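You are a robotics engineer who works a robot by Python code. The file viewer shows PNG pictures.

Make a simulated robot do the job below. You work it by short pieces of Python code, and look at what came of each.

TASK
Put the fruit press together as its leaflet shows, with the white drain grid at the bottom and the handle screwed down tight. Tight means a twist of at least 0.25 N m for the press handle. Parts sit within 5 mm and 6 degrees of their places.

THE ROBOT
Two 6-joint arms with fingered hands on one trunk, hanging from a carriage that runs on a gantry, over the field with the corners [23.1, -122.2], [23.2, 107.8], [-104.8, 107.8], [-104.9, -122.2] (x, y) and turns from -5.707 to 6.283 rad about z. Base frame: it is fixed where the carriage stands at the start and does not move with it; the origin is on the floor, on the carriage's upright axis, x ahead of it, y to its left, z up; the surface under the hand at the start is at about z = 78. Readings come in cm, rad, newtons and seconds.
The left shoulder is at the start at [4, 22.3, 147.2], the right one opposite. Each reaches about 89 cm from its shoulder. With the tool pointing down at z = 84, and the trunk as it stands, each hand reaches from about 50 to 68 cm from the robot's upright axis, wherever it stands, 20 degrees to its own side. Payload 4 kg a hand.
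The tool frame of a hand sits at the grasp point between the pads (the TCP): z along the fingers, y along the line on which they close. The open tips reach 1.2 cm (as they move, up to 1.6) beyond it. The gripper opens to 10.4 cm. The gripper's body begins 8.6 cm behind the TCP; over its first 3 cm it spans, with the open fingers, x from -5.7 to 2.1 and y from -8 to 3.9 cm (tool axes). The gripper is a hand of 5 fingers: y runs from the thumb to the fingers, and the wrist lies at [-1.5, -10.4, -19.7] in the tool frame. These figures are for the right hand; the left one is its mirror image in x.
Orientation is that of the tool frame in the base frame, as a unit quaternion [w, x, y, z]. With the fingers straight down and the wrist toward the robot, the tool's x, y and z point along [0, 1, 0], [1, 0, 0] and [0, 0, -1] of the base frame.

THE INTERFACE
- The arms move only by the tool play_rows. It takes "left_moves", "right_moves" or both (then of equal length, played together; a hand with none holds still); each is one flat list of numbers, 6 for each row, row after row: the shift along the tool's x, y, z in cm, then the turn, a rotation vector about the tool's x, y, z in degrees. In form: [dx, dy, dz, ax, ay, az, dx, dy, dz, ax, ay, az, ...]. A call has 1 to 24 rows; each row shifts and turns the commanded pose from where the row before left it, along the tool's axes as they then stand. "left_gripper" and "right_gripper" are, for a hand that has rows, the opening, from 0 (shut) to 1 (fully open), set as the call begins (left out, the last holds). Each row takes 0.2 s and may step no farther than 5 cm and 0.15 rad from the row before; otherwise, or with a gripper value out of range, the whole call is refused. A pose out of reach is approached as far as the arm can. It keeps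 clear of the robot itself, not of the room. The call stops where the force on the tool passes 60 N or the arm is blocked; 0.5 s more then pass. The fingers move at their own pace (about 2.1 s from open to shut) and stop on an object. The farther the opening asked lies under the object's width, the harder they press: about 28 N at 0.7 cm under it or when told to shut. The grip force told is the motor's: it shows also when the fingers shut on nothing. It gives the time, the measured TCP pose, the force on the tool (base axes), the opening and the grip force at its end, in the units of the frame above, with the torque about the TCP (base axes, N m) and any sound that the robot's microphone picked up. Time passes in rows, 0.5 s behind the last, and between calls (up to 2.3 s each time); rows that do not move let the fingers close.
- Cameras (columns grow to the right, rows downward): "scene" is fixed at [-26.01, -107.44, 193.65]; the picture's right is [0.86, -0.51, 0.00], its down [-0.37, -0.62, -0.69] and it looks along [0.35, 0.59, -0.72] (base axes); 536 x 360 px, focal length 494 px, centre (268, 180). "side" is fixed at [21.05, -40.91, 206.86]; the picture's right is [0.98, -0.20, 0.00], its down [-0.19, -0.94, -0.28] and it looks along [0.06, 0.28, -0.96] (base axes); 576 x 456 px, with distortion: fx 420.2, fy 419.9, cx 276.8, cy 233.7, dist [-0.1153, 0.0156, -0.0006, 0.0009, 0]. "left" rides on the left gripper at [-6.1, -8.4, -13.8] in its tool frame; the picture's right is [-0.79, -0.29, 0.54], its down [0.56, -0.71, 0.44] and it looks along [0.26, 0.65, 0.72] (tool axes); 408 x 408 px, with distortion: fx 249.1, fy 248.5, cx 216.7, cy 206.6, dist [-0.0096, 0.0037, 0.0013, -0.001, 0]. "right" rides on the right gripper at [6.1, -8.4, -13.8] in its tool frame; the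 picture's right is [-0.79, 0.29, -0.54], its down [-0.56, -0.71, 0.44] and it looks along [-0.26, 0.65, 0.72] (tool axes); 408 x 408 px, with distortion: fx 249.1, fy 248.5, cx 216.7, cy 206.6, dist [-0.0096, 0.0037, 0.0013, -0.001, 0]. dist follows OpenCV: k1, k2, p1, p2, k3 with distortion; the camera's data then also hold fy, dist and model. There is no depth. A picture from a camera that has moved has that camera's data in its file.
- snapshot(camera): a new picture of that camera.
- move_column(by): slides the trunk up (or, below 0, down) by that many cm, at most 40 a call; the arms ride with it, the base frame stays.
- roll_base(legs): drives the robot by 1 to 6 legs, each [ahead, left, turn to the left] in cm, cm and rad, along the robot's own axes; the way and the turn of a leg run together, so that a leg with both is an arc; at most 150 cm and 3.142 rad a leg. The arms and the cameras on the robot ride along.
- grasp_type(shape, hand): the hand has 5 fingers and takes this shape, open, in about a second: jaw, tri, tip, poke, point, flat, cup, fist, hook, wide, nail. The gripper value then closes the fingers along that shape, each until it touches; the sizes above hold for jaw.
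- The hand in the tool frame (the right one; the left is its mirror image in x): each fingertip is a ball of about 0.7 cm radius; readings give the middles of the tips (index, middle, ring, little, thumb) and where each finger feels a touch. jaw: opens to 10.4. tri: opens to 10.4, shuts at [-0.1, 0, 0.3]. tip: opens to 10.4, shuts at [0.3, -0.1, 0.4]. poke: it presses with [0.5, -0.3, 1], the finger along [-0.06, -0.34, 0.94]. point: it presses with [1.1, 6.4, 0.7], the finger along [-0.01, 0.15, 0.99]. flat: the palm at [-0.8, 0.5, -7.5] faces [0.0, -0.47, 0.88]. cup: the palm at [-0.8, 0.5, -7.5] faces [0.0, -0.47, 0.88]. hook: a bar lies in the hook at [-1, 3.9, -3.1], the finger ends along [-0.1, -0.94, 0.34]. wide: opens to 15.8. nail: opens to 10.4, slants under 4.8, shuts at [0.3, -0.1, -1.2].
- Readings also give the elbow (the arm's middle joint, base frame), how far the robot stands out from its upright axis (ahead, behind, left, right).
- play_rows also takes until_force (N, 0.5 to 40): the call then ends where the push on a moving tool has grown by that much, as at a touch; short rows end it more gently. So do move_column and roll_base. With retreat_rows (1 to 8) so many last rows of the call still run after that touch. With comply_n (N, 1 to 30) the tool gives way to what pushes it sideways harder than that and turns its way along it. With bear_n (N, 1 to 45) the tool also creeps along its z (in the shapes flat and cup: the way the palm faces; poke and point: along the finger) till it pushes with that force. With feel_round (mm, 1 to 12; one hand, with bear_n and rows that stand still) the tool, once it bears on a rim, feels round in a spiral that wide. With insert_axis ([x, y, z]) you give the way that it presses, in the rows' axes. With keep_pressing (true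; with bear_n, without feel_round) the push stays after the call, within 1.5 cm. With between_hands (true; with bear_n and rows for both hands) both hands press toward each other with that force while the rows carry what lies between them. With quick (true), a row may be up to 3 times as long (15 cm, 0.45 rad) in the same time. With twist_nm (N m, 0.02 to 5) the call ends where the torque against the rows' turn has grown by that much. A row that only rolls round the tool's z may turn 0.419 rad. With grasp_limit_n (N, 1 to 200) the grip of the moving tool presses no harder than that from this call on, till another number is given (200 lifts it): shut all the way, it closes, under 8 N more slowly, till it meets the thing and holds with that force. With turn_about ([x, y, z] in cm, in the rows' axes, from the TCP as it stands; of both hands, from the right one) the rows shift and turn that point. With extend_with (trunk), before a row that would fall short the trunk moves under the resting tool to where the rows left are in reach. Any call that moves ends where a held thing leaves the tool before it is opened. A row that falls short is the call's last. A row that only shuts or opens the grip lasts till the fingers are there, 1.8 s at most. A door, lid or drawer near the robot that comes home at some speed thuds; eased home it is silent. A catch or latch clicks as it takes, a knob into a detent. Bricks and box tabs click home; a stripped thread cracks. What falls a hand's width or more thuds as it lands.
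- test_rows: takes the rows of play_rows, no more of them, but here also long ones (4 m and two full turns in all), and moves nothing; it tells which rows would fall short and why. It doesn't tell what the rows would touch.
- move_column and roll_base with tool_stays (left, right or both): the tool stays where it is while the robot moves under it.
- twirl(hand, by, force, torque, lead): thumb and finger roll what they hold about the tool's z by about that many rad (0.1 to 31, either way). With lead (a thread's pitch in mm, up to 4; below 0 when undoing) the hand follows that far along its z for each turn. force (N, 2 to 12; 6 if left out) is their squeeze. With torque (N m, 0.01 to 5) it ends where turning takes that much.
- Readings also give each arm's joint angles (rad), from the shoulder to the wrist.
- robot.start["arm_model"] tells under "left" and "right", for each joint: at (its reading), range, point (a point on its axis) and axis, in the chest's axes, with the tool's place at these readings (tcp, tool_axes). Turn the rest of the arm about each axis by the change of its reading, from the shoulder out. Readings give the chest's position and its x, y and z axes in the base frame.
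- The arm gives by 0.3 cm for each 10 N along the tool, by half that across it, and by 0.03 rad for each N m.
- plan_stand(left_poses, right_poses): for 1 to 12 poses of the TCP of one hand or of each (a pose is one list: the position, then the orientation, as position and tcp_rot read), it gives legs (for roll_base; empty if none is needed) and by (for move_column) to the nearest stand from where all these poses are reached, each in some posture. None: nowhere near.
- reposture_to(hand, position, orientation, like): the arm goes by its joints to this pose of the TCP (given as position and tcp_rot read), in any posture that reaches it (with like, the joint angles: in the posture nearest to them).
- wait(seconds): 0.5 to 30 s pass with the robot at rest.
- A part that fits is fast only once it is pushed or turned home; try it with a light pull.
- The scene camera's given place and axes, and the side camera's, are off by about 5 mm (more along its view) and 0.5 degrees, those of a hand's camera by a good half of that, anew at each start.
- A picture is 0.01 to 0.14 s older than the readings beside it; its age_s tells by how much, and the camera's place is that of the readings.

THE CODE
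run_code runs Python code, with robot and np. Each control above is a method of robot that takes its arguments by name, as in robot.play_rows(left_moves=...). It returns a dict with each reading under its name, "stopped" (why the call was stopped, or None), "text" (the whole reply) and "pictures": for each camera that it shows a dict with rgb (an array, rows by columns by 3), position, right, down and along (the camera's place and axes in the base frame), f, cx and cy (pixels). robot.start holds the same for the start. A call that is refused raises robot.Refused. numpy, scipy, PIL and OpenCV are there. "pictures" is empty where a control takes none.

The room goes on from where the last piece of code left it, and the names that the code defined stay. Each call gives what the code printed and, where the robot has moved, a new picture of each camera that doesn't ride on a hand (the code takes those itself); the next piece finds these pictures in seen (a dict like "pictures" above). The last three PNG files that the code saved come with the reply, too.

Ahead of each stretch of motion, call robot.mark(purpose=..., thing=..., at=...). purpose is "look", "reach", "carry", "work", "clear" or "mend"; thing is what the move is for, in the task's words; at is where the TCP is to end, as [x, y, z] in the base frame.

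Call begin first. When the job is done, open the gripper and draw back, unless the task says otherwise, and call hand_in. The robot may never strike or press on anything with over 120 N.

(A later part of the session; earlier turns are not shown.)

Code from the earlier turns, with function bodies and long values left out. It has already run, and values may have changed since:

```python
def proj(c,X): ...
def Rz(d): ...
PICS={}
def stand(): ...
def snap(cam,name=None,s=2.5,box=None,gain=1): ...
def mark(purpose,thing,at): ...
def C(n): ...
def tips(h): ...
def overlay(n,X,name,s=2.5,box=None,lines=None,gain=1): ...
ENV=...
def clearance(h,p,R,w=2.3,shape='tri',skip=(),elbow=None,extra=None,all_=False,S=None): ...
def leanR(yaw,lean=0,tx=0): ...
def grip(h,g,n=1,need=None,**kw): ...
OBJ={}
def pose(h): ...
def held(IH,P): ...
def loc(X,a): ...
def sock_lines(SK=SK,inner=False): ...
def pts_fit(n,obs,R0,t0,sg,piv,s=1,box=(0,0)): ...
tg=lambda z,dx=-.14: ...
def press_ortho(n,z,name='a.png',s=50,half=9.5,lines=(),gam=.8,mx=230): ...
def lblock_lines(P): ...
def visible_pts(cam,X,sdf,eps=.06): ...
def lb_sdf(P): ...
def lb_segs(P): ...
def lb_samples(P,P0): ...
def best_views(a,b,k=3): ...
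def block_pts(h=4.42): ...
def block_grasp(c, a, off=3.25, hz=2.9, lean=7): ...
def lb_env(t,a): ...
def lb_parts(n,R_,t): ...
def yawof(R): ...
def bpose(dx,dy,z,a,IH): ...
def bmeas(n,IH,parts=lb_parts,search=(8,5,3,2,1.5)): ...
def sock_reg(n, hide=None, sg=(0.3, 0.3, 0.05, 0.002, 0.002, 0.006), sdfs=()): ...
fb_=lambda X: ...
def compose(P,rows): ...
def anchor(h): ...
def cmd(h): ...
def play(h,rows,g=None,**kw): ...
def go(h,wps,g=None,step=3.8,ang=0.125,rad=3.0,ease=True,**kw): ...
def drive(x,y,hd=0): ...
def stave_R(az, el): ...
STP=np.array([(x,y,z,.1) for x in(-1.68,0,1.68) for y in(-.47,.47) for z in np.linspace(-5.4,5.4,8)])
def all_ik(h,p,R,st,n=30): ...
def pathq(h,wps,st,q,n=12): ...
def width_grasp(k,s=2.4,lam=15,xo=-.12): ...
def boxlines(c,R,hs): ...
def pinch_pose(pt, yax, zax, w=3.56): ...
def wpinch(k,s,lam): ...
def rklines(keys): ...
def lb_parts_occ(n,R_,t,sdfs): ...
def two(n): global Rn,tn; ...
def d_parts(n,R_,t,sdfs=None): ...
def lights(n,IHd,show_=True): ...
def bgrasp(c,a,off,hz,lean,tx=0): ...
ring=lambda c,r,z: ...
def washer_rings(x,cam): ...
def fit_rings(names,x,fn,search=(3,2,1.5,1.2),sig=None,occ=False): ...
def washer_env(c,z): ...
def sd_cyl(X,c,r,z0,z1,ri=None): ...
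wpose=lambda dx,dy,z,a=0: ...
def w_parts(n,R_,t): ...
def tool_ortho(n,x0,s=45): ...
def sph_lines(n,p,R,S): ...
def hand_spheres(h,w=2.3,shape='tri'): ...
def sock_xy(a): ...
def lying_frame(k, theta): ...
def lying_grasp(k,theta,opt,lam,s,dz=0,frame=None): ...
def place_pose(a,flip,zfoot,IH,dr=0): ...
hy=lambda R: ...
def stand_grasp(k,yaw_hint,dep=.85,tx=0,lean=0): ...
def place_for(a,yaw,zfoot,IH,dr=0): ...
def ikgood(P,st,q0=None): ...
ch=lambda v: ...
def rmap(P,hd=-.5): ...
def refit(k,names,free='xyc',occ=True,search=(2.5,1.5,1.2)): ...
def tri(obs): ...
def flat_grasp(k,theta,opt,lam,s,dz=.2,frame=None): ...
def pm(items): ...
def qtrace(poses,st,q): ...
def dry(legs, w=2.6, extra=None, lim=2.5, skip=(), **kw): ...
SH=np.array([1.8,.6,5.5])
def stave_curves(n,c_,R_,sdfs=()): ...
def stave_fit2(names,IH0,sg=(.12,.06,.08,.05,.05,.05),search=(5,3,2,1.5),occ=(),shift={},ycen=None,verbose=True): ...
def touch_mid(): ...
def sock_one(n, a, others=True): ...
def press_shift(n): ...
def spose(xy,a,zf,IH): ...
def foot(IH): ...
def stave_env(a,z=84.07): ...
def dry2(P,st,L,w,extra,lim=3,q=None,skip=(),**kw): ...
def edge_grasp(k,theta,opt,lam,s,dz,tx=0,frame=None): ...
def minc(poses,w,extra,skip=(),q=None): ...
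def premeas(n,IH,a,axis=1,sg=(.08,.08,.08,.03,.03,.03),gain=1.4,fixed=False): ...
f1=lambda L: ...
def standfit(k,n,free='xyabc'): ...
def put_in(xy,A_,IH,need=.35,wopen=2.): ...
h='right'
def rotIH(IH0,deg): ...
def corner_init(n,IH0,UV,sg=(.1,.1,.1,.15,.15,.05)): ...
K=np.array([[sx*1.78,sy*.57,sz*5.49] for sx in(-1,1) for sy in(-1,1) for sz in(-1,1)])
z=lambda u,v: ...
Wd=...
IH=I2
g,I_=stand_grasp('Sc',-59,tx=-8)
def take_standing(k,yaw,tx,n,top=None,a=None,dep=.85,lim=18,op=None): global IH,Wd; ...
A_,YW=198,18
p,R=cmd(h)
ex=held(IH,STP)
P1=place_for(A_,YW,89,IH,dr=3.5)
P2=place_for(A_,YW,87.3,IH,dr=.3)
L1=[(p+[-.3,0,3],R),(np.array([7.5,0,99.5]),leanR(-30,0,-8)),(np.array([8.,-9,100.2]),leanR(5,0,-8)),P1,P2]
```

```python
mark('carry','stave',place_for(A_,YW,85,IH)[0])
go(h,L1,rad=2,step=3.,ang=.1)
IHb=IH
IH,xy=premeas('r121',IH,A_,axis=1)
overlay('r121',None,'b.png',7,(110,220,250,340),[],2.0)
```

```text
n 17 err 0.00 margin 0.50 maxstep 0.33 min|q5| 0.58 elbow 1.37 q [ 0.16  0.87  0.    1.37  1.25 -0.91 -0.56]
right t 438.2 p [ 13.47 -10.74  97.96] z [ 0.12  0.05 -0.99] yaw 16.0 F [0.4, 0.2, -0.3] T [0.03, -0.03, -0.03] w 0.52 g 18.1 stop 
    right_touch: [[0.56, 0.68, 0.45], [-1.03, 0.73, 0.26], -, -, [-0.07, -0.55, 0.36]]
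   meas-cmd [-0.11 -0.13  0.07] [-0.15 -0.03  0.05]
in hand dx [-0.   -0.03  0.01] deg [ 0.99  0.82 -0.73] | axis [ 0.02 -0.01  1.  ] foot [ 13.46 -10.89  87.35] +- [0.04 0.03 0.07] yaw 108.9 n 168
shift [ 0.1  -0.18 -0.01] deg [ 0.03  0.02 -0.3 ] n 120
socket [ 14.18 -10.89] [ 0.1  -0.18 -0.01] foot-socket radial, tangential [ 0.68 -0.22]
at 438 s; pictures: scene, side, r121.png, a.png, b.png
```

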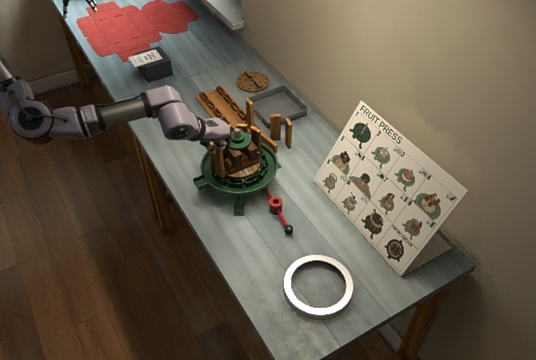

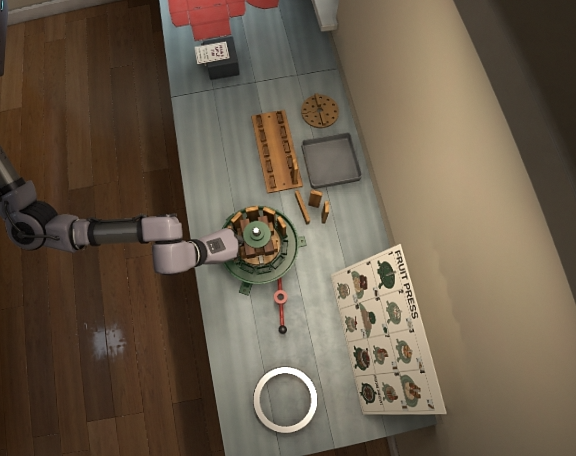

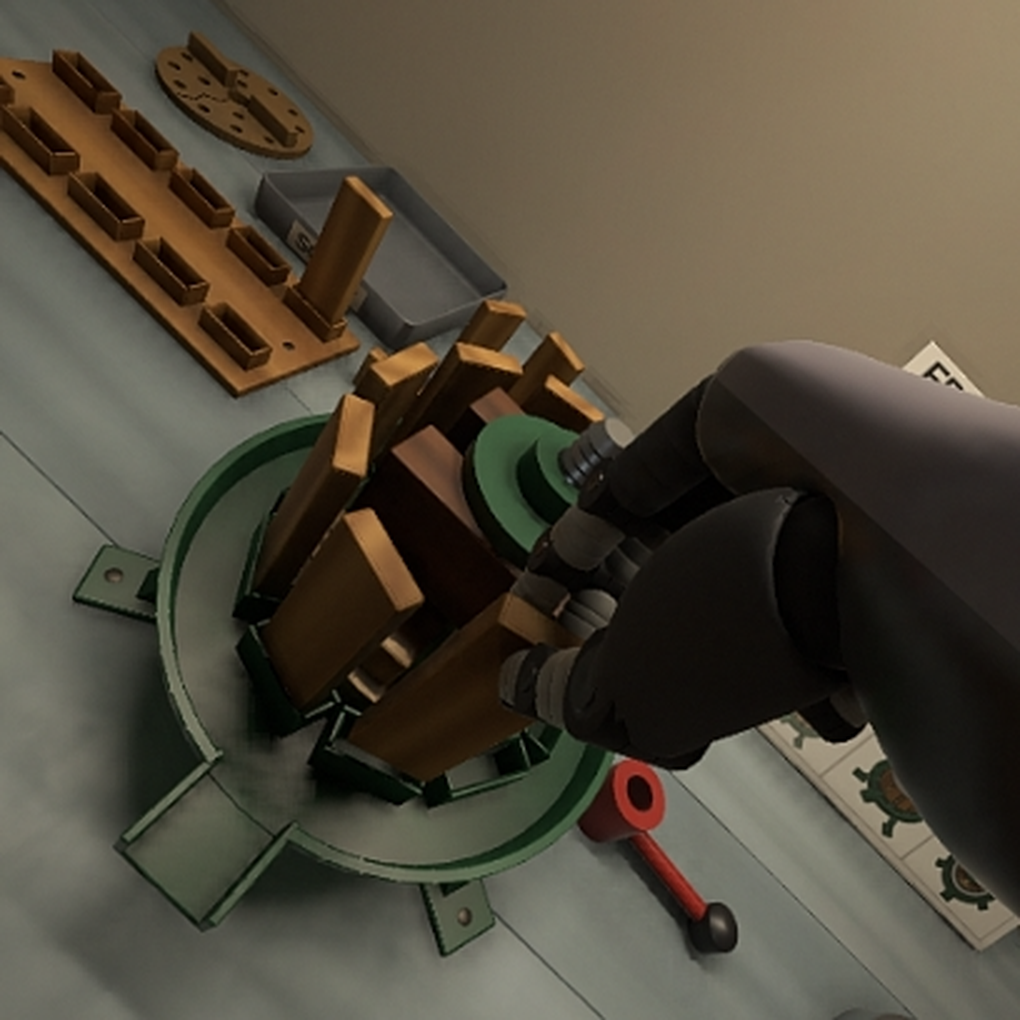

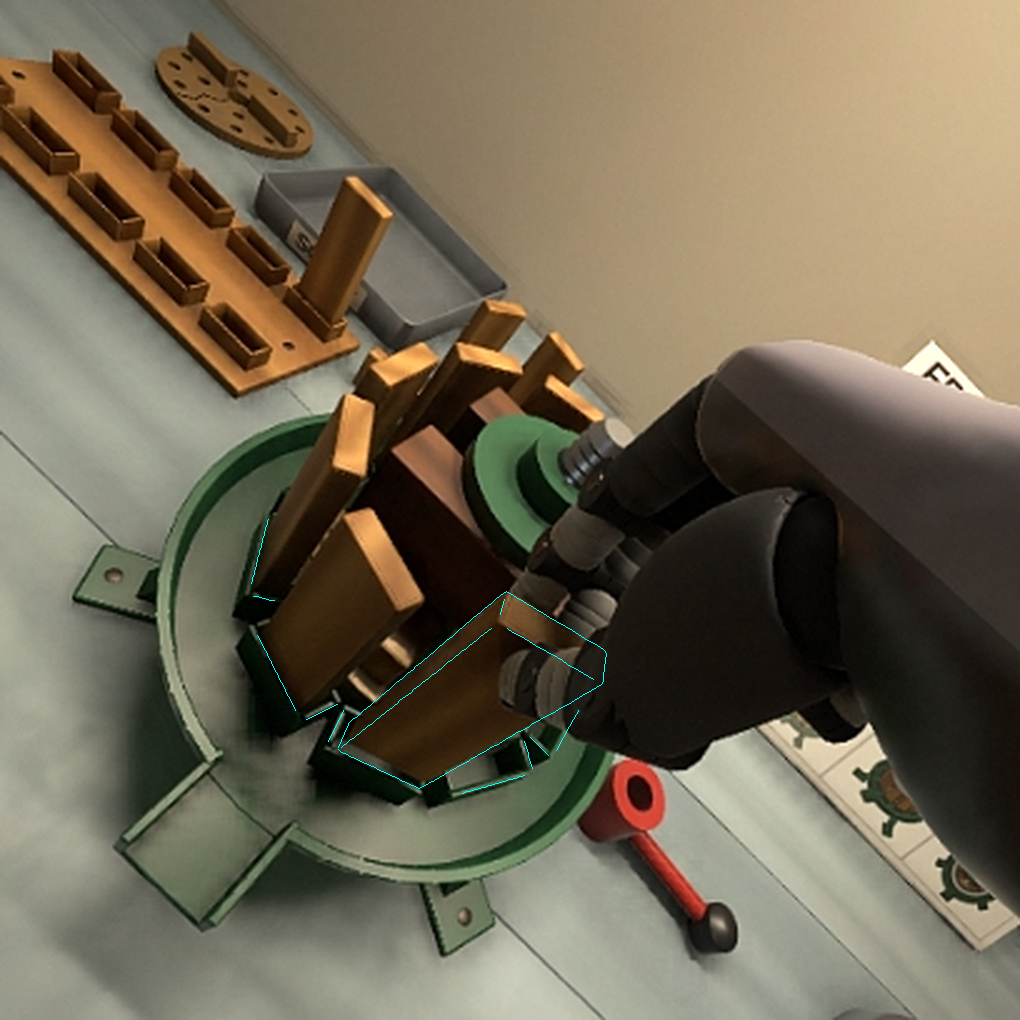

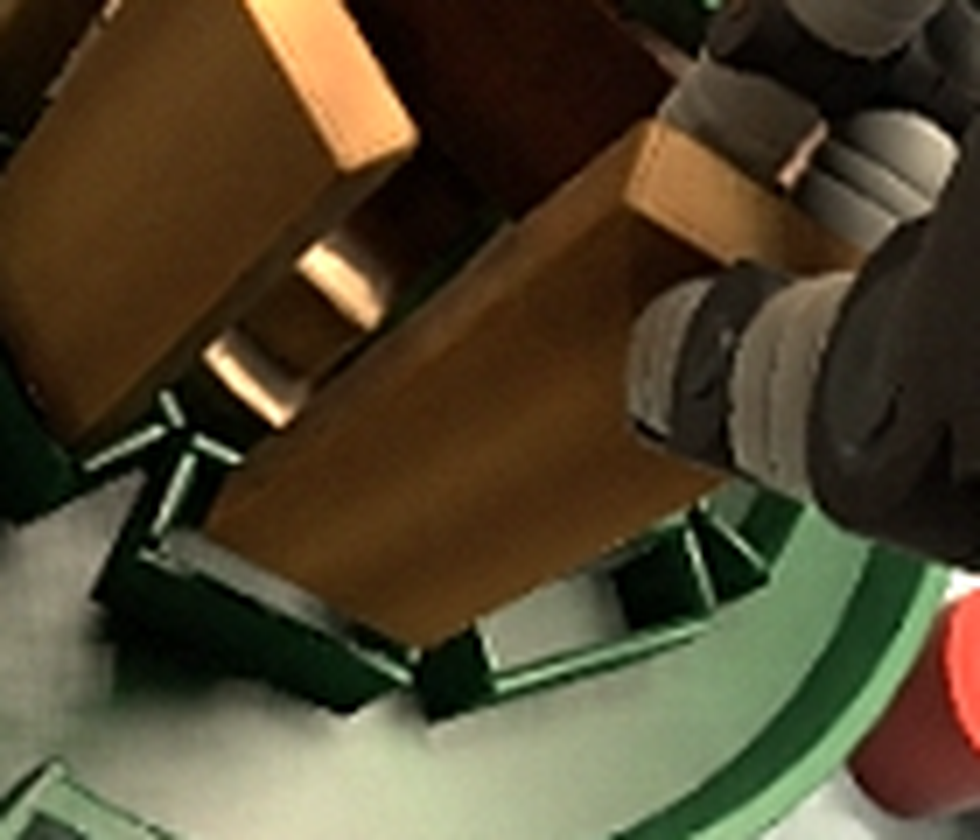

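```python
n='r121';tp,tR=PICS[n]['tp'],PICS[n]['tR']
U=proj(C(n),tp+(IHb[1]+K@IHb[0].T)@tR.T);print([(i,((u+.5-[110,220])*7).round(0).tolist()) for i,u in enumerate(U)])
def near_idx(n,I,pts):
    tp,tR=PICS[n]['tp'],PICS[n]['tR'];U=proj(C(n),tp+(I[1]+K@I[0].T)@tR.T)+.5
    return [(int(np.linalg.norm(U-np.array(p),axis=1).argmin()),p) for p in pts]
uv=near_idx(n,IHb,[z(198,530),z(422,654),z(628,197),z(648,116)]);print(uv)
I1=corner_init(n,IHb,uv,sg=(.05,.05,.05,.05,.05,.02))
c_=tp+tR@I1[1];R_=tR@I1[0];print(c_-5.5*R_[:,2],R_[:,2],yawof(R_),sock_xy(A_))
overlay(n,None,'a.png',7,(110,220,250,340),boxlines(c_,R_,SH)+[L+[.1,-.18,0] for L in sock_lines()],2.0)
```

```text
[(0, [446.0, 583.0]), (1, [936.0, 281.0]), (2, [420.0, 661.0]), (3, [922.0, 376.0]), (4, [224.0, 473.0]), (5, [650.0, 107.0]), (6, [189.0, 550.0]), (7, [621.0, 200.0])]
[(6, (138.28571428571428, 295.7142857142857)), (2, (170.28571428571428, 313.42857142857144)), (7, (199.71428571428572, 248.14285714285714)), (5, (202.57142857142856, 236.57142857142858))]
[-0.03 -0.01  0.01] [-1.23 -0.02  1.2 ] [[-0.2, 0.6], [0.1, -0.5], [-0.9, 0.6], [0.9, -1.0]]
[ 13.89 -10.91  87.35] [-0.02 -0.01  1.  ] 106.8389529804531 [ 14.08 -10.71]
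at 438 s; pictures: a.png
```

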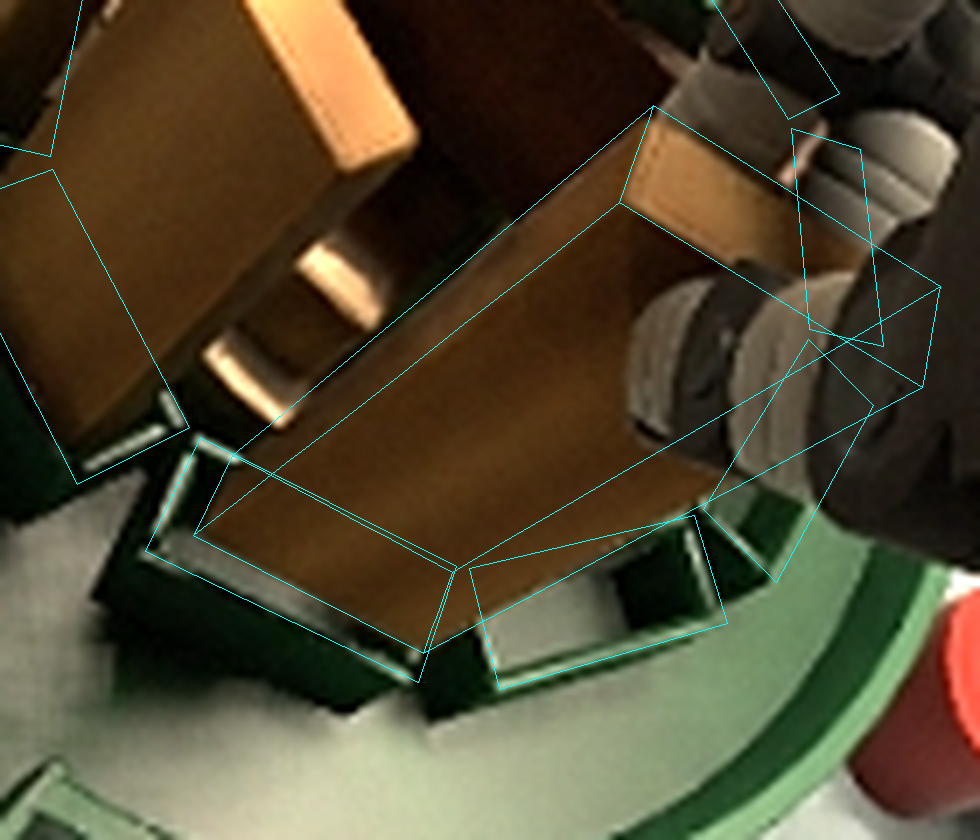

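```python
IH=I1
ft,r=put_in(np.array([14.14,-10.81]),A_,IH)
snap('right','r122')
```

```text
release at foot z 85.1 clearance 0.39 {'DW': (0.73, 5), 'washer': (0.39, 5)}
n 7 err 0.01 margin 1.05 maxstep 0.02 min|q5| 0.93 elbow 1.28 q [ 0.22  0.81  0.    1.28  1.22 -0.95 -0.65]
right t 440.1 p [ 13.87 -10.66  95.82] z [ 0.1   0.04 -0.99] yaw 17.0 F [-0.1, 0.0, -0.7] T [-0.03, 0.0, 0.03] w 0.52 g 18.1 stop 
    right_touch: [[0.58, 0.67, 0.41], [-1.0, 0.7, 0.3], -, -, [-0.11, -0.45, 0.33]]
   meas-cmd [-0.06 -0.07  0.1 ] [-0.13 -0.04 -0.17]
foot [ 14.08 -10.9   85.2 ] err [-0.06 -0.09] yaw 107.8 [-0.  0.  1.]
at 440 s; pictures: scene, side, r122.png
```

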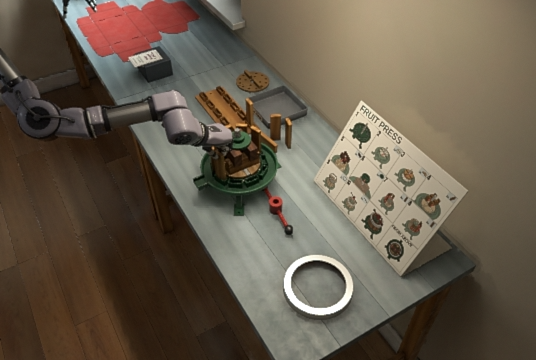

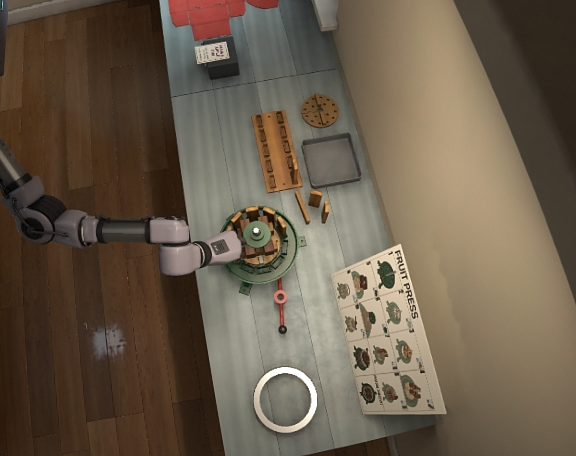

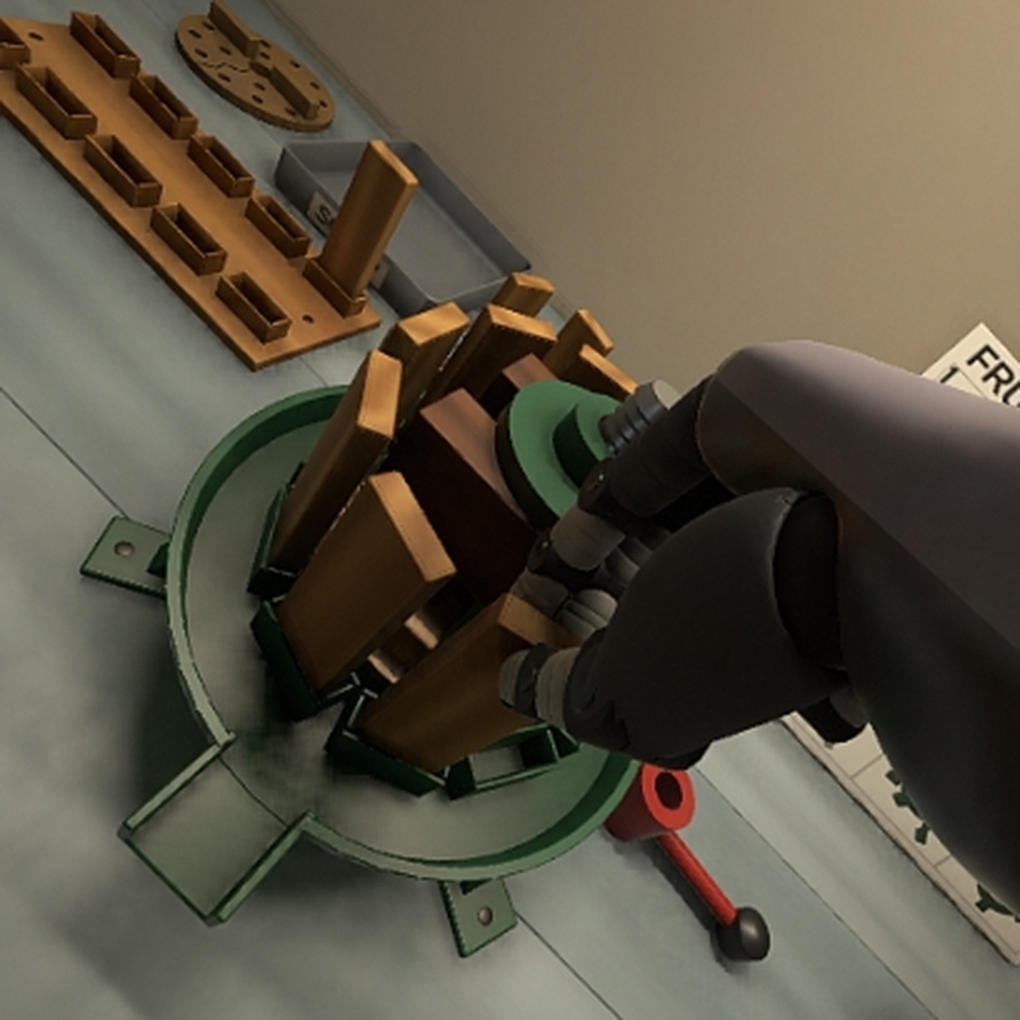

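```python
p,R=pose(h)
mark('clear','stave',p+[-1,0,4])
grip(h,.185,1)
snap('right','r123')
ENV['s198']=stave_env(198)
for skip in [('E1','Sa'),('E1','Sa','Se'),('E1','Sa','Se','Sd')]:
  print(skip)
  for lam in (35,45,55):
    for tx in (-10,0,8):
      g,I_=edge_grasp('E1',97,'A',lam,3.9,0.2,tx)
      print(lam,tx,'yaw %.0f'%hy(g[1]),clearance(h,*g,w=2.5,skip=skip,all_=1.0))
```

```text
right t 441.6 p [ 13.87 -10.67  95.83] z [ 0.1   0.04 -0.99] yaw 17.0 F [-0.4, 0.1, -0.6] T [-0.01, -0.01, 0.03] w 1.93 g 0.1 stop 
   meas-cmd [-0.04 -0.06  0.09] [-0.11 -0.01 -0.14]
('E1', 'Sa')
35 -10 yaw 13 {'table': (0.93, 20), 'scrap': (0.95, 8)}
35 0 yaw 7 {'table': (0.76, 0), 'Sd': (0.84, 13), 'scrap': (0.13, 2)}
35 8 yaw 2 {'table': (0.53, 0), 'Sd': (0.3, 13), 'scrap': (-0.54, 2)}
45 -10 yaw 14 {'table': (0.91, 0), 'scrap': (0.76, 2)}
45 0 yaw 7 {'table': (0.66, 0), 'scrap': (-0.05, 2)}
45 8 yaw 1 {'table': (0.46, 0), 'Sd': (0.84, 4), 'scrap': (-0.54, 2)}
55 -10 yaw 15 {'table': (0.78, 0), 'rack': (0.96, 1), 'scrap': (0.66, 2)}
55 0 yaw 7 {'table': (0.57, 0), 'scrap': (-0.04, 2)}
55 8 yaw 0 {'table': (0.41, 0), 'Sd': (0.92, 4), 'scrap': (-0.52, 2)}
('E1', 'Sa', 'Se')
35 -10 yaw 13 {'table': (0.93, 20), 'scrap': (0.95, 8)}
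35 0 yaw 7 {'table': (0.76, 0), 'Sd': (0.84, 13), 'scrap': (0.13, 2)}
35 8 yaw 2 {'table': (0.53, 0), 'Sd': (0.3, 13), 'scrap': (-0.54, 2)}
45 -10 yaw 14 {'table': (0.91, 0), 'scrap': (0.76, 2)}
45 0 yaw 7 {'table': (0.66, 0), 'scrap': (-0.05, 2)}
45 8 yaw 1 {'table': (0.46, 0), 'Sd': (0.84, 4), 'scrap': (-0.54, 2)}
55 -10 yaw 15 {'table': (0.78, 0), 'rack': (0.96, 1), 'scrap': (0.66, 2)}
55 0 yaw 7 {'table': (0.57, 0), 'scrap': (-0.04, 2)}
55 8 yaw 0 {'table': (0.41, 0), 'Sd': (0.92, 4), 'scrap': (-0.52, 2)}
('E1', 'Sa', 'Se', 'Sd')
35 -10 yaw 13 {'table': (0.93, 20), 'scrap': (0.95, 8)}
35 0 yaw 7 {'table': (0.76, 0), 'scrap': (0.13, 2)}
35 8 yaw 2 {'table': (0.53, 0), 'scrap': (-0.54, 2)}
45 -10 yaw 14 {'table': (0.91, 0), 'scrap': (0.76, 2)}
45 0 yaw 7 {'table': (0.66, 0), 'scrap': (-0.05, 2)}
45 8 yaw 1 {'table': (0.46, 0), 'scrap': (-0.54, 2)}
55 -10 yaw 15 {'table': (0.78, 0), 'rack': (0.96, 1), 'scrap': (0.66, 2)}
55 0 yaw 7 {'table': (0.57, 0), 'scrap': (-0.04, 2)}
55 8 yaw 0 {'table': (0.41, 0), 'scrap': (-0.52, 2)}
at 442 s; pictures: scene, side, r123.png
```

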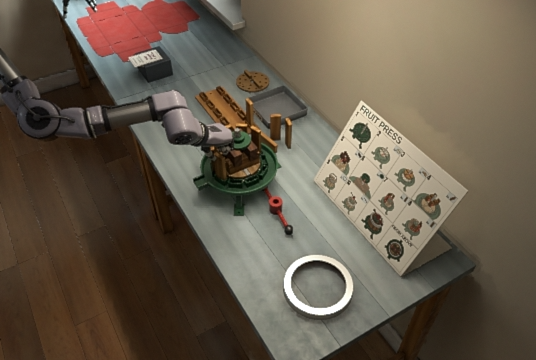

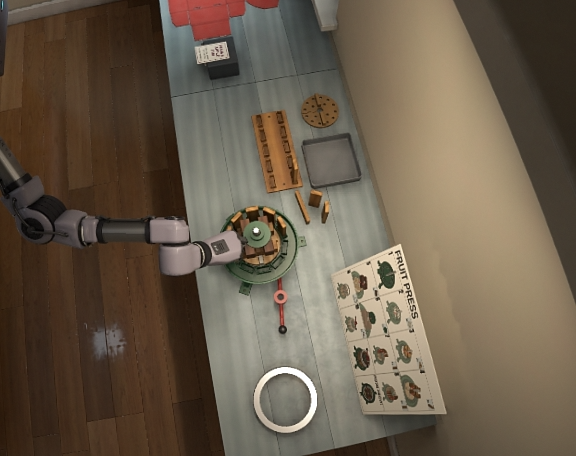

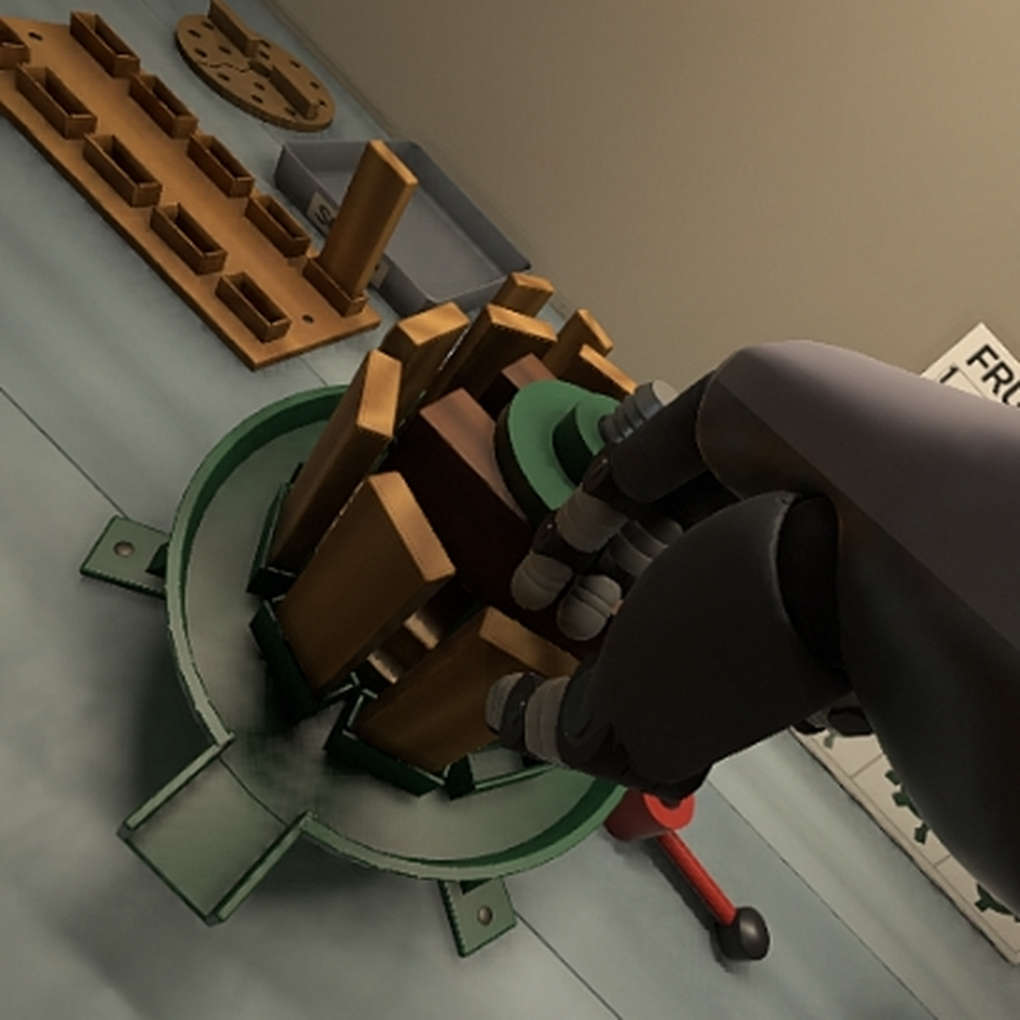

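```python
def relz(A_,YW,I_,need=.35,skip=()):
    for zf in np.arange(83.9,86.35,.1):
        P_=place_for(A_,YW,zf,I_);c_=min(clearance(h,*P_,w=w_,skip=skip)[0] for w_ in(.6,2.))
        if c_>=need: break
    return zf,P_
stands=[(x,y) for x in(-34,-27,-20,-13,-6,1,8) for y in(20,28,35,45,52,60)]
def goodstands(Ps,thr=.25):
    o=[]
    for s in stands:
        sc=min(ikgood(P,(*s,141.15,0))[0] for P in Ps)
        if sc>thr:o.append((s,round(float(sc),2)))
    return o
ENV['s342']=stave_env(342)
for lam in (40,50):
  g,I_=edge_grasp('E1',97,'A',lam,3.9,0.2,-6)
  print('lam',lam,'pick',goodstands([g]))
  for a in (234,270,306):
    for YW in (a,a-180):
        zf,P_=relz(a,YW,I_);print(a,'yaw %.0f'%hy(P_[1]),'z',P_[1][:,2].round(2),'rel %.1f'%zf,clearance(h,*P_,w=2.,all_=.8),goodstands([P_]) if zf<85.8 else '')
del ENV['s342']
```

```text
lam 40 pick [((-13, 45), 0.3), ((-6, 45), 0.31), ((1, 45), 0.3), ((8, 45), 0.29), ((8, 52), 0.25)]
234 yaw -131 z [ 0.55 -0.53 -0.64] rel 86.3 {'DW': (-0.1, 20), 's198': (0.51, 14)} 
234 yaw 49 z [-0.55  0.53 -0.64] rel 86.3 {'DW': (-0.36, 4), 'washer': (0.28, 5)} 
270 yaw -95 z [ 0.76 -0.1  -0.64] rel 85.9 {'DW': (0.43, 21)} 
270 yaw 85 z [-0.76  0.1  -0.64] rel 86.3 {'DE': (-0.09, 5), 'washer': (0.28, 5)} 
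306 yaw -59 z [ 0.68  0.36 -0.64] rel 86.3 {'DE': (-0.1, 20)} 
306 yaw 121 z [-0.68 -0.36 -0.64] rel 86.3 {'DE': (-0.31, 4), 'washer': (0.28, 5), 's342': (-0.2, 11)} 
lam 50 pick [((-13, 45), 0.3), ((-13, 52), 0.26), ((-6, 45), 0.31), ((-6, 52), 0.29), ((1, 45), 0.33), ((1, 52), 0.32), ((8, 45), 0.36), ((8, 52), 0.36), ((8, 60), 0.31)]
234 yaw -130 z [ 0.46 -0.46 -0.76] rel 86.3 {'DW': (-0.12, 20)} 
234 yaw 50 z [-0.46  0.46 -0.76] rel 86.3 {'DW': (-0.25, 4), 'washer': (0.28, 5)} 
270 yaw -94 z [ 0.64 -0.1  -0.76] rel 85.7 {'DW': (0.41, 21)} [((-34, 28), 0.35), ((-34, 35), 0.51), ((-34, 45), 0.69), ((-34, 52), 0.49), ((-27, 28), 0.38), ((-27, 35), 0.57), ((-27, 45), 0.77), ((-27, 52), 0.64), ((-27, 60), 0.42), ((-20, 28), 0.41), ((-20, 35), 0.65), ((-20, 45), 0.57), ((-20, 52), 0.53), ((-20, 60), 0.43), ((-13, 28), 0.46), ((-13, 35), 0.54), ((-13, 45), 0.25), ((-6, 28), 0.4), ((-6, 35), 0.28)]
270 yaw 86 z [-0.64  0.1  -0.76] rel 86.3 {'DE': (0.17, 5), 'washer': (0.28, 5)} 
306 yaw -58 z [ 0.58  0.29 -0.76] rel 86.3 {'DE': (-0.12, 20)} 
306 yaw 122 z [-0.58 -0.29 -0.76] rel 86.3 {'DE': (-0.18, 4), 'washer': (0.28, 5), 's342': (0.61, 11)}
at 442 s; pictures: none, as the robot has not moved
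```

```python
stands=[(x,y) for x in(-34,-27,-20,-13,-6,1) for y in(22,35,45,52,60)]
for k,yws,socks in [('Sa',(0,),(342,)),('Se',(-16,),(234,306)),('Sd',(66,-114),(234,306))]:
  for tx in (0,6):
    for yw in yws:
        g,I_=stand_grasp(k,yw,tx=tx);print(k,'tx',tx,'yaw',yw,clearance(h,*g,w=2.7,skip=(k,),all_=1.),'pick',goodstands([g]))
    if k!='Sd':
      for a in socks:
        for YW in (a,a-180):
            zf,P_=relz(a,YW,I_);print('   ',a,'yaw %.0f'%hy(P_[1]),'rel %.1f'%zf,clearance(h,*P_,w=2.,all_=.6),goodstands([P_]))
```

```text
Sa tx 0 yaw 0 {} pick [((-27, 45), 0.3), ((-27, 52), 0.43), ((-27, 60), 0.31), ((-20, 45), 0.32), ((-20, 52), 0.47), ((-20, 60), 0.63), ((-13, 45), 0.34), ((-13, 52), 0.54), ((-13, 60), 0.73), ((-6, 45), 0.37), ((-6, 52), 0.61), ((-6, 60), 0.72), ((1, 45), 0.4), ((1, 52), 0.51), ((1, 60), 0.58)]
    342 yaw -18 rel 83.9 {} [((-34, 22), 0.27), ((-34, 35), 0.53), ((-34, 45), 0.33), ((-27, 22), 0.28), ((-27, 35), 0.61), ((-27, 45), 0.78), ((-27, 52), 0.5), ((-20, 22), 0.3), ((-20, 35), 0.71), ((-20, 45), 0.64), ((-20, 52), 0.56), ((-20, 60), 0.45), ((-13, 22), 0.32), ((-13, 35), 0.59), ((-13, 45), 0.44), ((-13, 52), 0.35), ((-13, 60), 0.34), ((-6, 22), 0.32), ((-6, 35), 0.45)]
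    342 yaw 162 rel 85.8 {'washer': (0.42, 5)} []
Sa tx 6 yaw 0 {} pick [((-27, 45), 0.3), ((-27, 52), 0.4), ((-20, 45), 0.32), ((-20, 52), 0.47), ((-20, 60), 0.61), ((-13, 45), 0.34), ((-13, 52), 0.53), ((-13, 60), 0.71), ((-6, 45), 0.37), ((-6, 52), 0.61), ((-6, 60), 0.74), ((1, 45), 0.4), ((1, 52), 0.52), ((1, 60), 0.58)]
    342 yaw -18 rel 83.9 {} [((-34, 22), 0.28), ((-34, 35), 0.52), ((-27, 22), 0.3), ((-27, 35), 0.6), ((-27, 45), 0.69), ((-27, 52), 0.36), ((-20, 22), 0.32), ((-20, 35), 0.71), ((-20, 45), 0.66), ((-20, 52), 0.58), ((-20, 60), 0.28), ((-13, 22), 0.35), ((-13, 35), 0.62), ((-13, 45), 0.45), ((-13, 52), 0.37), ((-13, 60), 0.37), ((-6, 22), 0.33), ((-6, 35), 0.45)]
    342 yaw 162 rel 86.2 {'washer': (0.42, 5)} []
Se tx 0 yaw -16 {} pick [((-20, 35), 0.37), ((-20, 45), 0.31), ((-13, 35), 0.4), ((-13, 45), 0.6), ((-13, 52), 0.56), ((-6, 35), 0.44), ((-6, 45), 0.69), ((-6, 52), 0.74), ((-6, 60), 0.61), ((1, 35), 0.49), ((1, 45), 0.77), ((1, 52), 0.62), ((1, 60), 0.52)]
    234 yaw -126 rel 86.0 {'DW': (0.45, 20)} [((-27, 52), 0.36), ((-20, 60), 0.38), ((-13, 60), 0.38)]
    234 yaw 54 rel 85.9 {'DW': (0.38, 4), 'washer': (0.45, 5)} [((-34, 22), 0.56), ((-34, 35), 0.57), ((-27, 22), 0.66), ((-27, 35), 0.43), ((-27, 45), 0.44), ((-20, 22), 0.41), ((-20, 52), 0.32)]
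    306 yaw -54 rel 86.0 {'DE': (0.45, 20)} [((-34, 35), 0.5), ((-34, 45), 0.35), ((-27, 22), 0.26), ((-27, 35), 0.58), ((-27, 45), 0.76), ((-27, 52), 0.54), ((-20, 22), 0.26), ((-20, 35), 0.61), ((-20, 45), 0.66), ((-20, 52), 0.57), ((-20, 60), 0.52), ((-13, 22), 0.28), ((-13, 35), 0.57), ((-13, 45), 0.44), ((-13, 52), 0.33), ((-13, 60), 0.33), ((-6, 22), 0.29), ((-6, 35), 0.4)]
    306 yaw 126 rel 86.0 {'DE': (0.45, 0), 'washer': (0.53, 5)} [((1, 22), 0.28)]
Se tx 6 yaw -16 {} pick [((-20, 35), 0.37), ((-13, 35), 0.4), ((-13, 45), 0.59), ((-13, 52), 0.45), ((-6, 35), 0.44), ((-6, 45), 0.68), ((-6, 52), 0.77), ((-6, 60), 0.52), ((1, 35), 0.5), ((1, 45), 0.78), ((1, 52), 0.63), ((1, 60), 0.54)]
    234 yaw -126 rel 85.8 {'DW': (0.42, 20)} [((-27, 52), 0.36), ((-20, 60), 0.4), ((-13, 52), 0.31), ((-13, 60), 0.37)]
    234 yaw 54 rel 86.2 {'DW': (0.49, 4), 'washer': (0.37, 5)} [((-34, 22), 0.45), ((-34, 35), 0.51), ((-27, 22), 0.55), ((-27, 35), 0.48), ((-27, 45), 0.46), ((-20, 22), 0.43), ((-20, 52), 0.31)]
    306 yaw -54 rel 85.8 {'DE': (0.42, 20)} [((-34, 22), 0.28), ((-34, 35), 0.52), ((-27, 22), 0.29), ((-27, 35), 0.6), ((-27, 45), 0.71), ((-27, 52), 0.41), ((-20, 22), 0.31), ((-20, 35), 0.55), ((-20, 45), 0.65), ((-20, 52), 0.57), ((-20, 60), 0.37), ((-13, 22), 0.34), ((-13, 35), 0.57), ((-13, 45), 0.41), ((-13, 52), 0.34), ((-13, 60), 0.36), ((-6, 22), 0.31), ((-6, 35), 0.4)]
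    306 yaw 126 rel 86.2 {'DE': (0.46, 0), 'washer': (0.37, 5)} [((1, 22), 0.33)]
Sd tx 0 yaw 66 {} pick [((-13, 22), 0.25), ((-13, 35), 0.52), ((-13, 45), 0.35), ((-6, 22), 0.26), ((-6, 35), 0.56), ((-6, 45), 0.58), ((-6, 52), 0.51), ((1, 22), 0.27), ((1, 35), 0.63), ((1, 45), 0.65), ((1, 52), 0.57), ((1, 60), 0.41)]
Sd tx 0 yaw -114 {} pick [((-6, 45), 0.28), ((-6, 52), 0.36), ((-6, 60), 0.33), ((1, 52), 0.25), ((1, 60), 0.37)]
Sd tx 6 yaw 66 {} pick [((-13, 35), 0.47), ((-13, 45), 0.41), ((-6, 35), 0.5), ((-6, 45), 0.54), ((-6, 52), 0.54), ((1, 35), 0.53), ((1, 45), 0.63), ((1, 52), 0.6), ((1, 60), 0.55)]
Sd tx 6 yaw -114 {} pick [((-13, 45), 0.26), ((-6, 45), 0.28), ((-6, 52), 0.35), ((-6, 60), 0.4), ((1, 60), 0.37)]
at 442 s; pictures: none, as the robot has not moved
```

```python
gE,IE=edge_grasp('E1',97,'A',50,4.3,0.2,-6);PE=place_for(270,-90,85.3,IE);PEh=place_for(270,-90,89,IE,dr=3)
gA,IA=stand_grasp('Sa',0,tx=0);PA=place_for(342,-18,84.3,IA);PAh=place_for(342,-18,90,IA,dr=3)
for s in [(-15,46),(-17,46),(-19,46),(-15,49),(-17,49),(-19,49),(-21,47)]:
    print(s,[round(float(ikgood(P,(*s,141.15,0))[0]),2) for P in(gA,PAh,PA,gE,PEh,PE)])
print(relz(270,-90,IE)[0],clearance(h,*gE,w=2.5,skip=('E1','Sa'),all_=1.))
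p,R=cmd(h);st=stand();off=np.r_[-18-st[0],47-st[1],0]
pre=(gA[0]+[0,0,3.5],gA[1])
L1=[(p+[-.3,0,3],R),(p+[-1,4,4.5],leanR(10,0,-5)),(pre[0]-off+[0,-3,5],pre[1])]
dry([L1,('drive',-18,47),[pre,gA]],w=2.0,lim=2.5)
```

```text
(-15, 46) [0.36, 0.39, 0.47, 0.31, 0.08, 0.34]
(-17, 46) [0.35, 0.47, 0.53, 0.32, 0.28, 0.44]
(-19, 46) [0.34, 0.54, 0.59, 0.26, 0.41, 0.52]
(-15, 49) [0.44, 0.35, 0.43, 0.3, 0.01, 0.28]
(-17, 49) [0.43, 0.44, 0.49, 0.29, 0.23, 0.4]
(-19, 49) [0.41, 0.51, 0.55, 0.23, 0.36, 0.49]
(-21, 47) [0.36, 0.59, 0.63, 0.14, 0.46, 0.59]
85.29999999999993 {'table': (0.75, 0), 'rack': (0.86, 1), 'scrap': (0.41, 2)}
8 rows clear {'spindle': (2.06, 'sph6', 'row0'), 'DW': (2.47, 'sph4', 'row0'), 'washer': (1.97, 'sph5', 'row0'), 's162': (2.26, 'sph0', 'row0'), 's198': (1.65, 'sph20', 'row0')}
   e 0.00 margin 0.68 q1 0.27..0.88 q3 1.35..1.72 q5 -1.28..-0.92 dj 0.28
drive {} -> [37.2 10.2 98.1]
5 rows clear {'Sa': (0.22, 'sph20', 'row4')}
   e 0.01 margin 0.55 q1 0.15..0.25 q3 1.49..1.67 q5 -1.25..-1.04 dj 0.07
at 442 s; pictures: none, as the robot has not moved
```

```python
mark('reach','stave',gA[0])
go(h,L1,rad=2)
drive(-18,47)
go(h,[pre],g=.26,rad=1)
snap('right','r124');standfit('Sa','r124')
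```

```text
n 8 err 0.00 margin 0.68 maxstep 0.28 min|q5| 0.92 elbow 1.35 q [ 0.23  0.27  0.    1.69  0.22 -1.28  0.1 ]
right t 443.8 p [17.06  8.66 98.26] z [ 0. -0. -1.] yaw -3.7 F [-0.4, 0.4, 0.3] T [0.03, -0.01, -0.03] w 1.93 g 0.0 stop 
   meas-cmd [0.01 0.03 0.13] [-0.09 -0.15  0.18]
stand (-17.65, 47.01, 141.09, -0.022918310582923086) None
n 4 err 0.01 margin 0.57 maxstep 0.05 min|q5| 1.16 elbow 1.60 q [ 0.2   0.17  0.    1.6   0.12 -1.16  0.08]
right t 446.9 p [37.08 13.02 93.07] z [ 0.  0. -1.] yaw -3.8 F [-0.3, 0.7, 0.1] T [0.02, 0.04, 0.01] w 2.47 g 0.2 stop 
   meas-cmd [-0.15 -0.17 -0.06] [ 0.   -0.11  0.1 ]
Sa [37.06 13.07 84.6 ] 86.1 -> c [36.99 13.12 84.6 ] yaw 91.3 size [ 3.52  1.11 10.94] n 102 med 0.25
top [37.18 12.99 90.1 ] [ 0.03 -0.02  1.  ]
at 447 s; pictures: scene, side, r124.png, a.png
```

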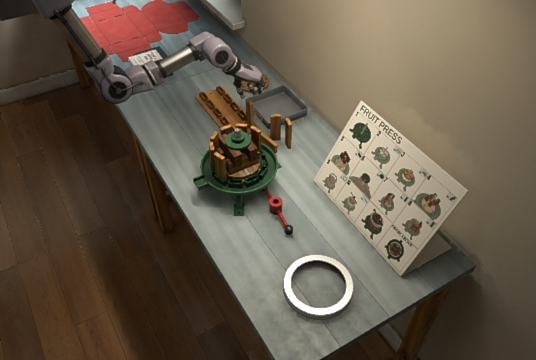

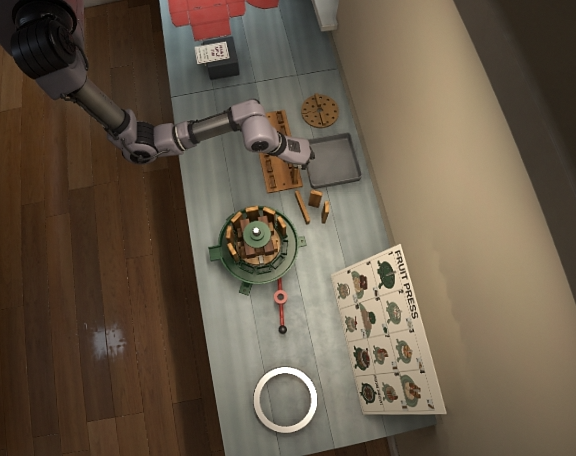

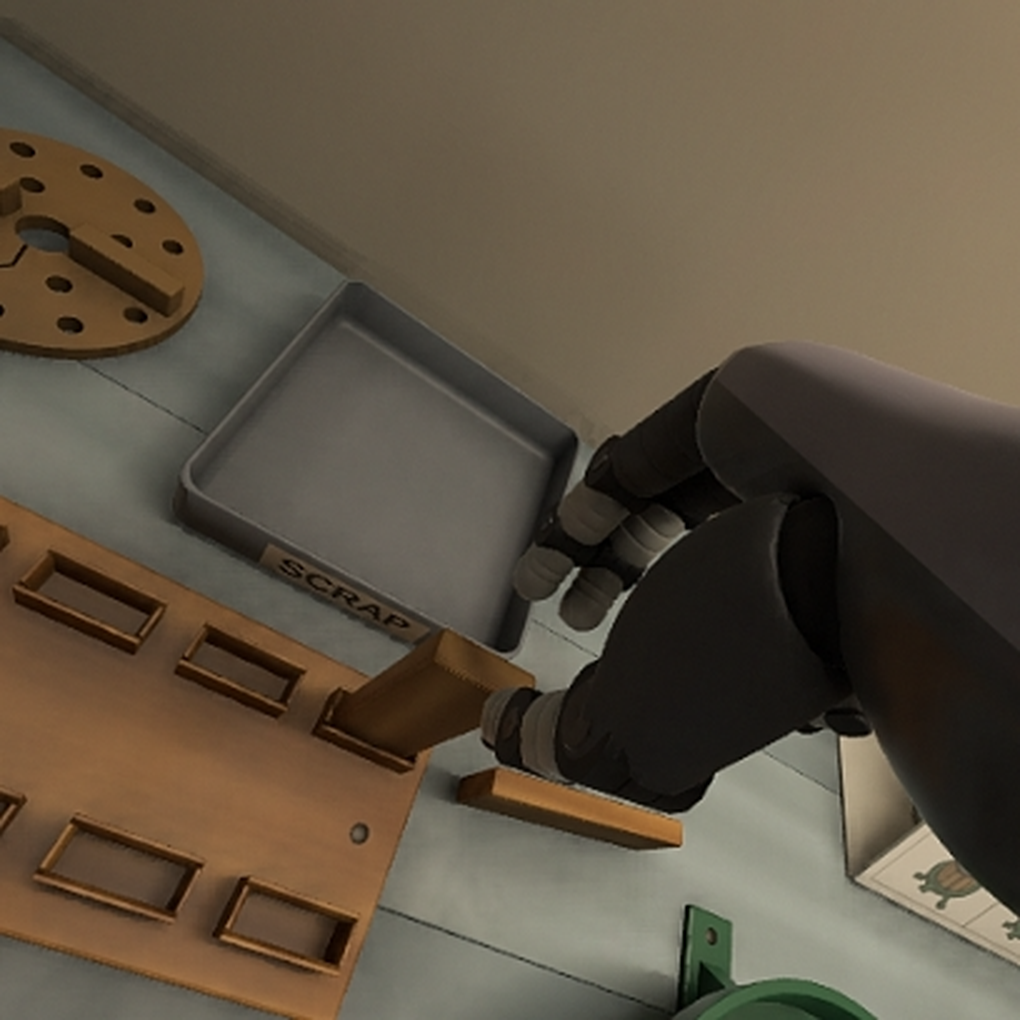

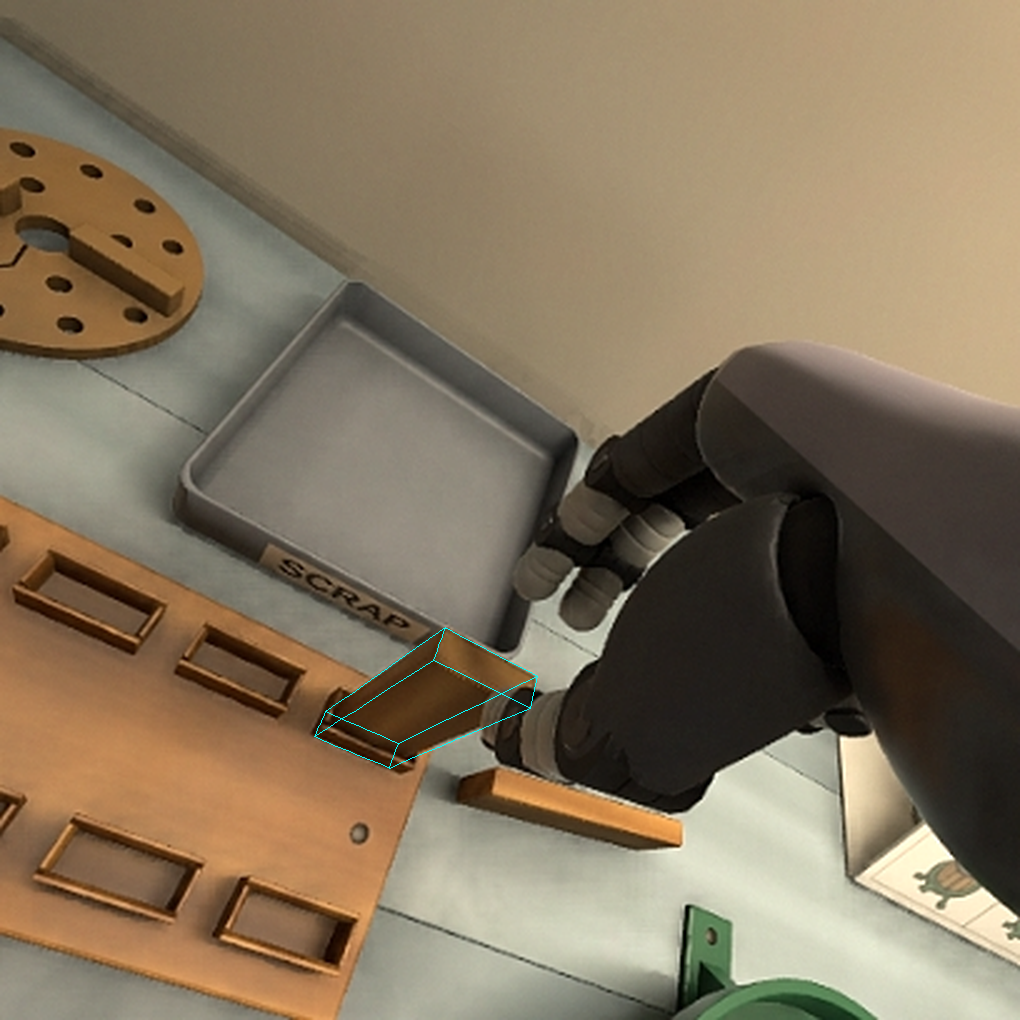

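```python
take_standing('Sa',0,0,'r125',top=(37.18,13.0,90.1),a=90)
```

```text
n 5 err 0.01 margin 0.58 maxstep 0.04 min|q5| 1.05 elbow 1.50 q [ 0.19  0.17  0.    1.5   0.18 -1.05 -0.01]
right t 448.3 p [37.37 13.13 89.6 ] z [-0.  0. -1.] yaw -0.3 F [0.5, -0.6, 0.4] T [0.0, 0.0, -0.01] w 2.48 g 0.1 stop 
   meas-cmd [ 0.11  0.03 -0.03] [ 0.25  0.15 -0.28]
[[0.85, -2.11, 4.57], [-0.92, -2.25, 4.7], [0.09, 1.97, 4.69]]
right t 450.5 p [37.36 13.16 89.59] z [-0.  0. -1.] yaw -0.3 F [0.6, -0.7, 2.1] T [0.07, -0.04, -0.01] w 0.3 g 17.7 stop 
    right_touch: [[0.57, 0.41, 0.5], [-1.04, 0.54, 0.43], -, -, [-0.14, -0.79, 0.26]]
   meas-cmd [ 0.06  0.05 -0.03] [ 0.17  0.01 -0.22]
[[0.75, -1.01, 4.52], [-0.88, -1.08, 4.61], [0.04, 0.99, 4.62]]
in hand dx [0.05 0.03 0.01] deg [-1.67 -0.06 -2.06] | axis [-0.03  0.    1.  ] foot [37.51 13.04 79.09] +- [0.15 0.1  0.08] yaw 92.1 n 105
at 451 s; pictures: scene, side, r125.png, a.png
```

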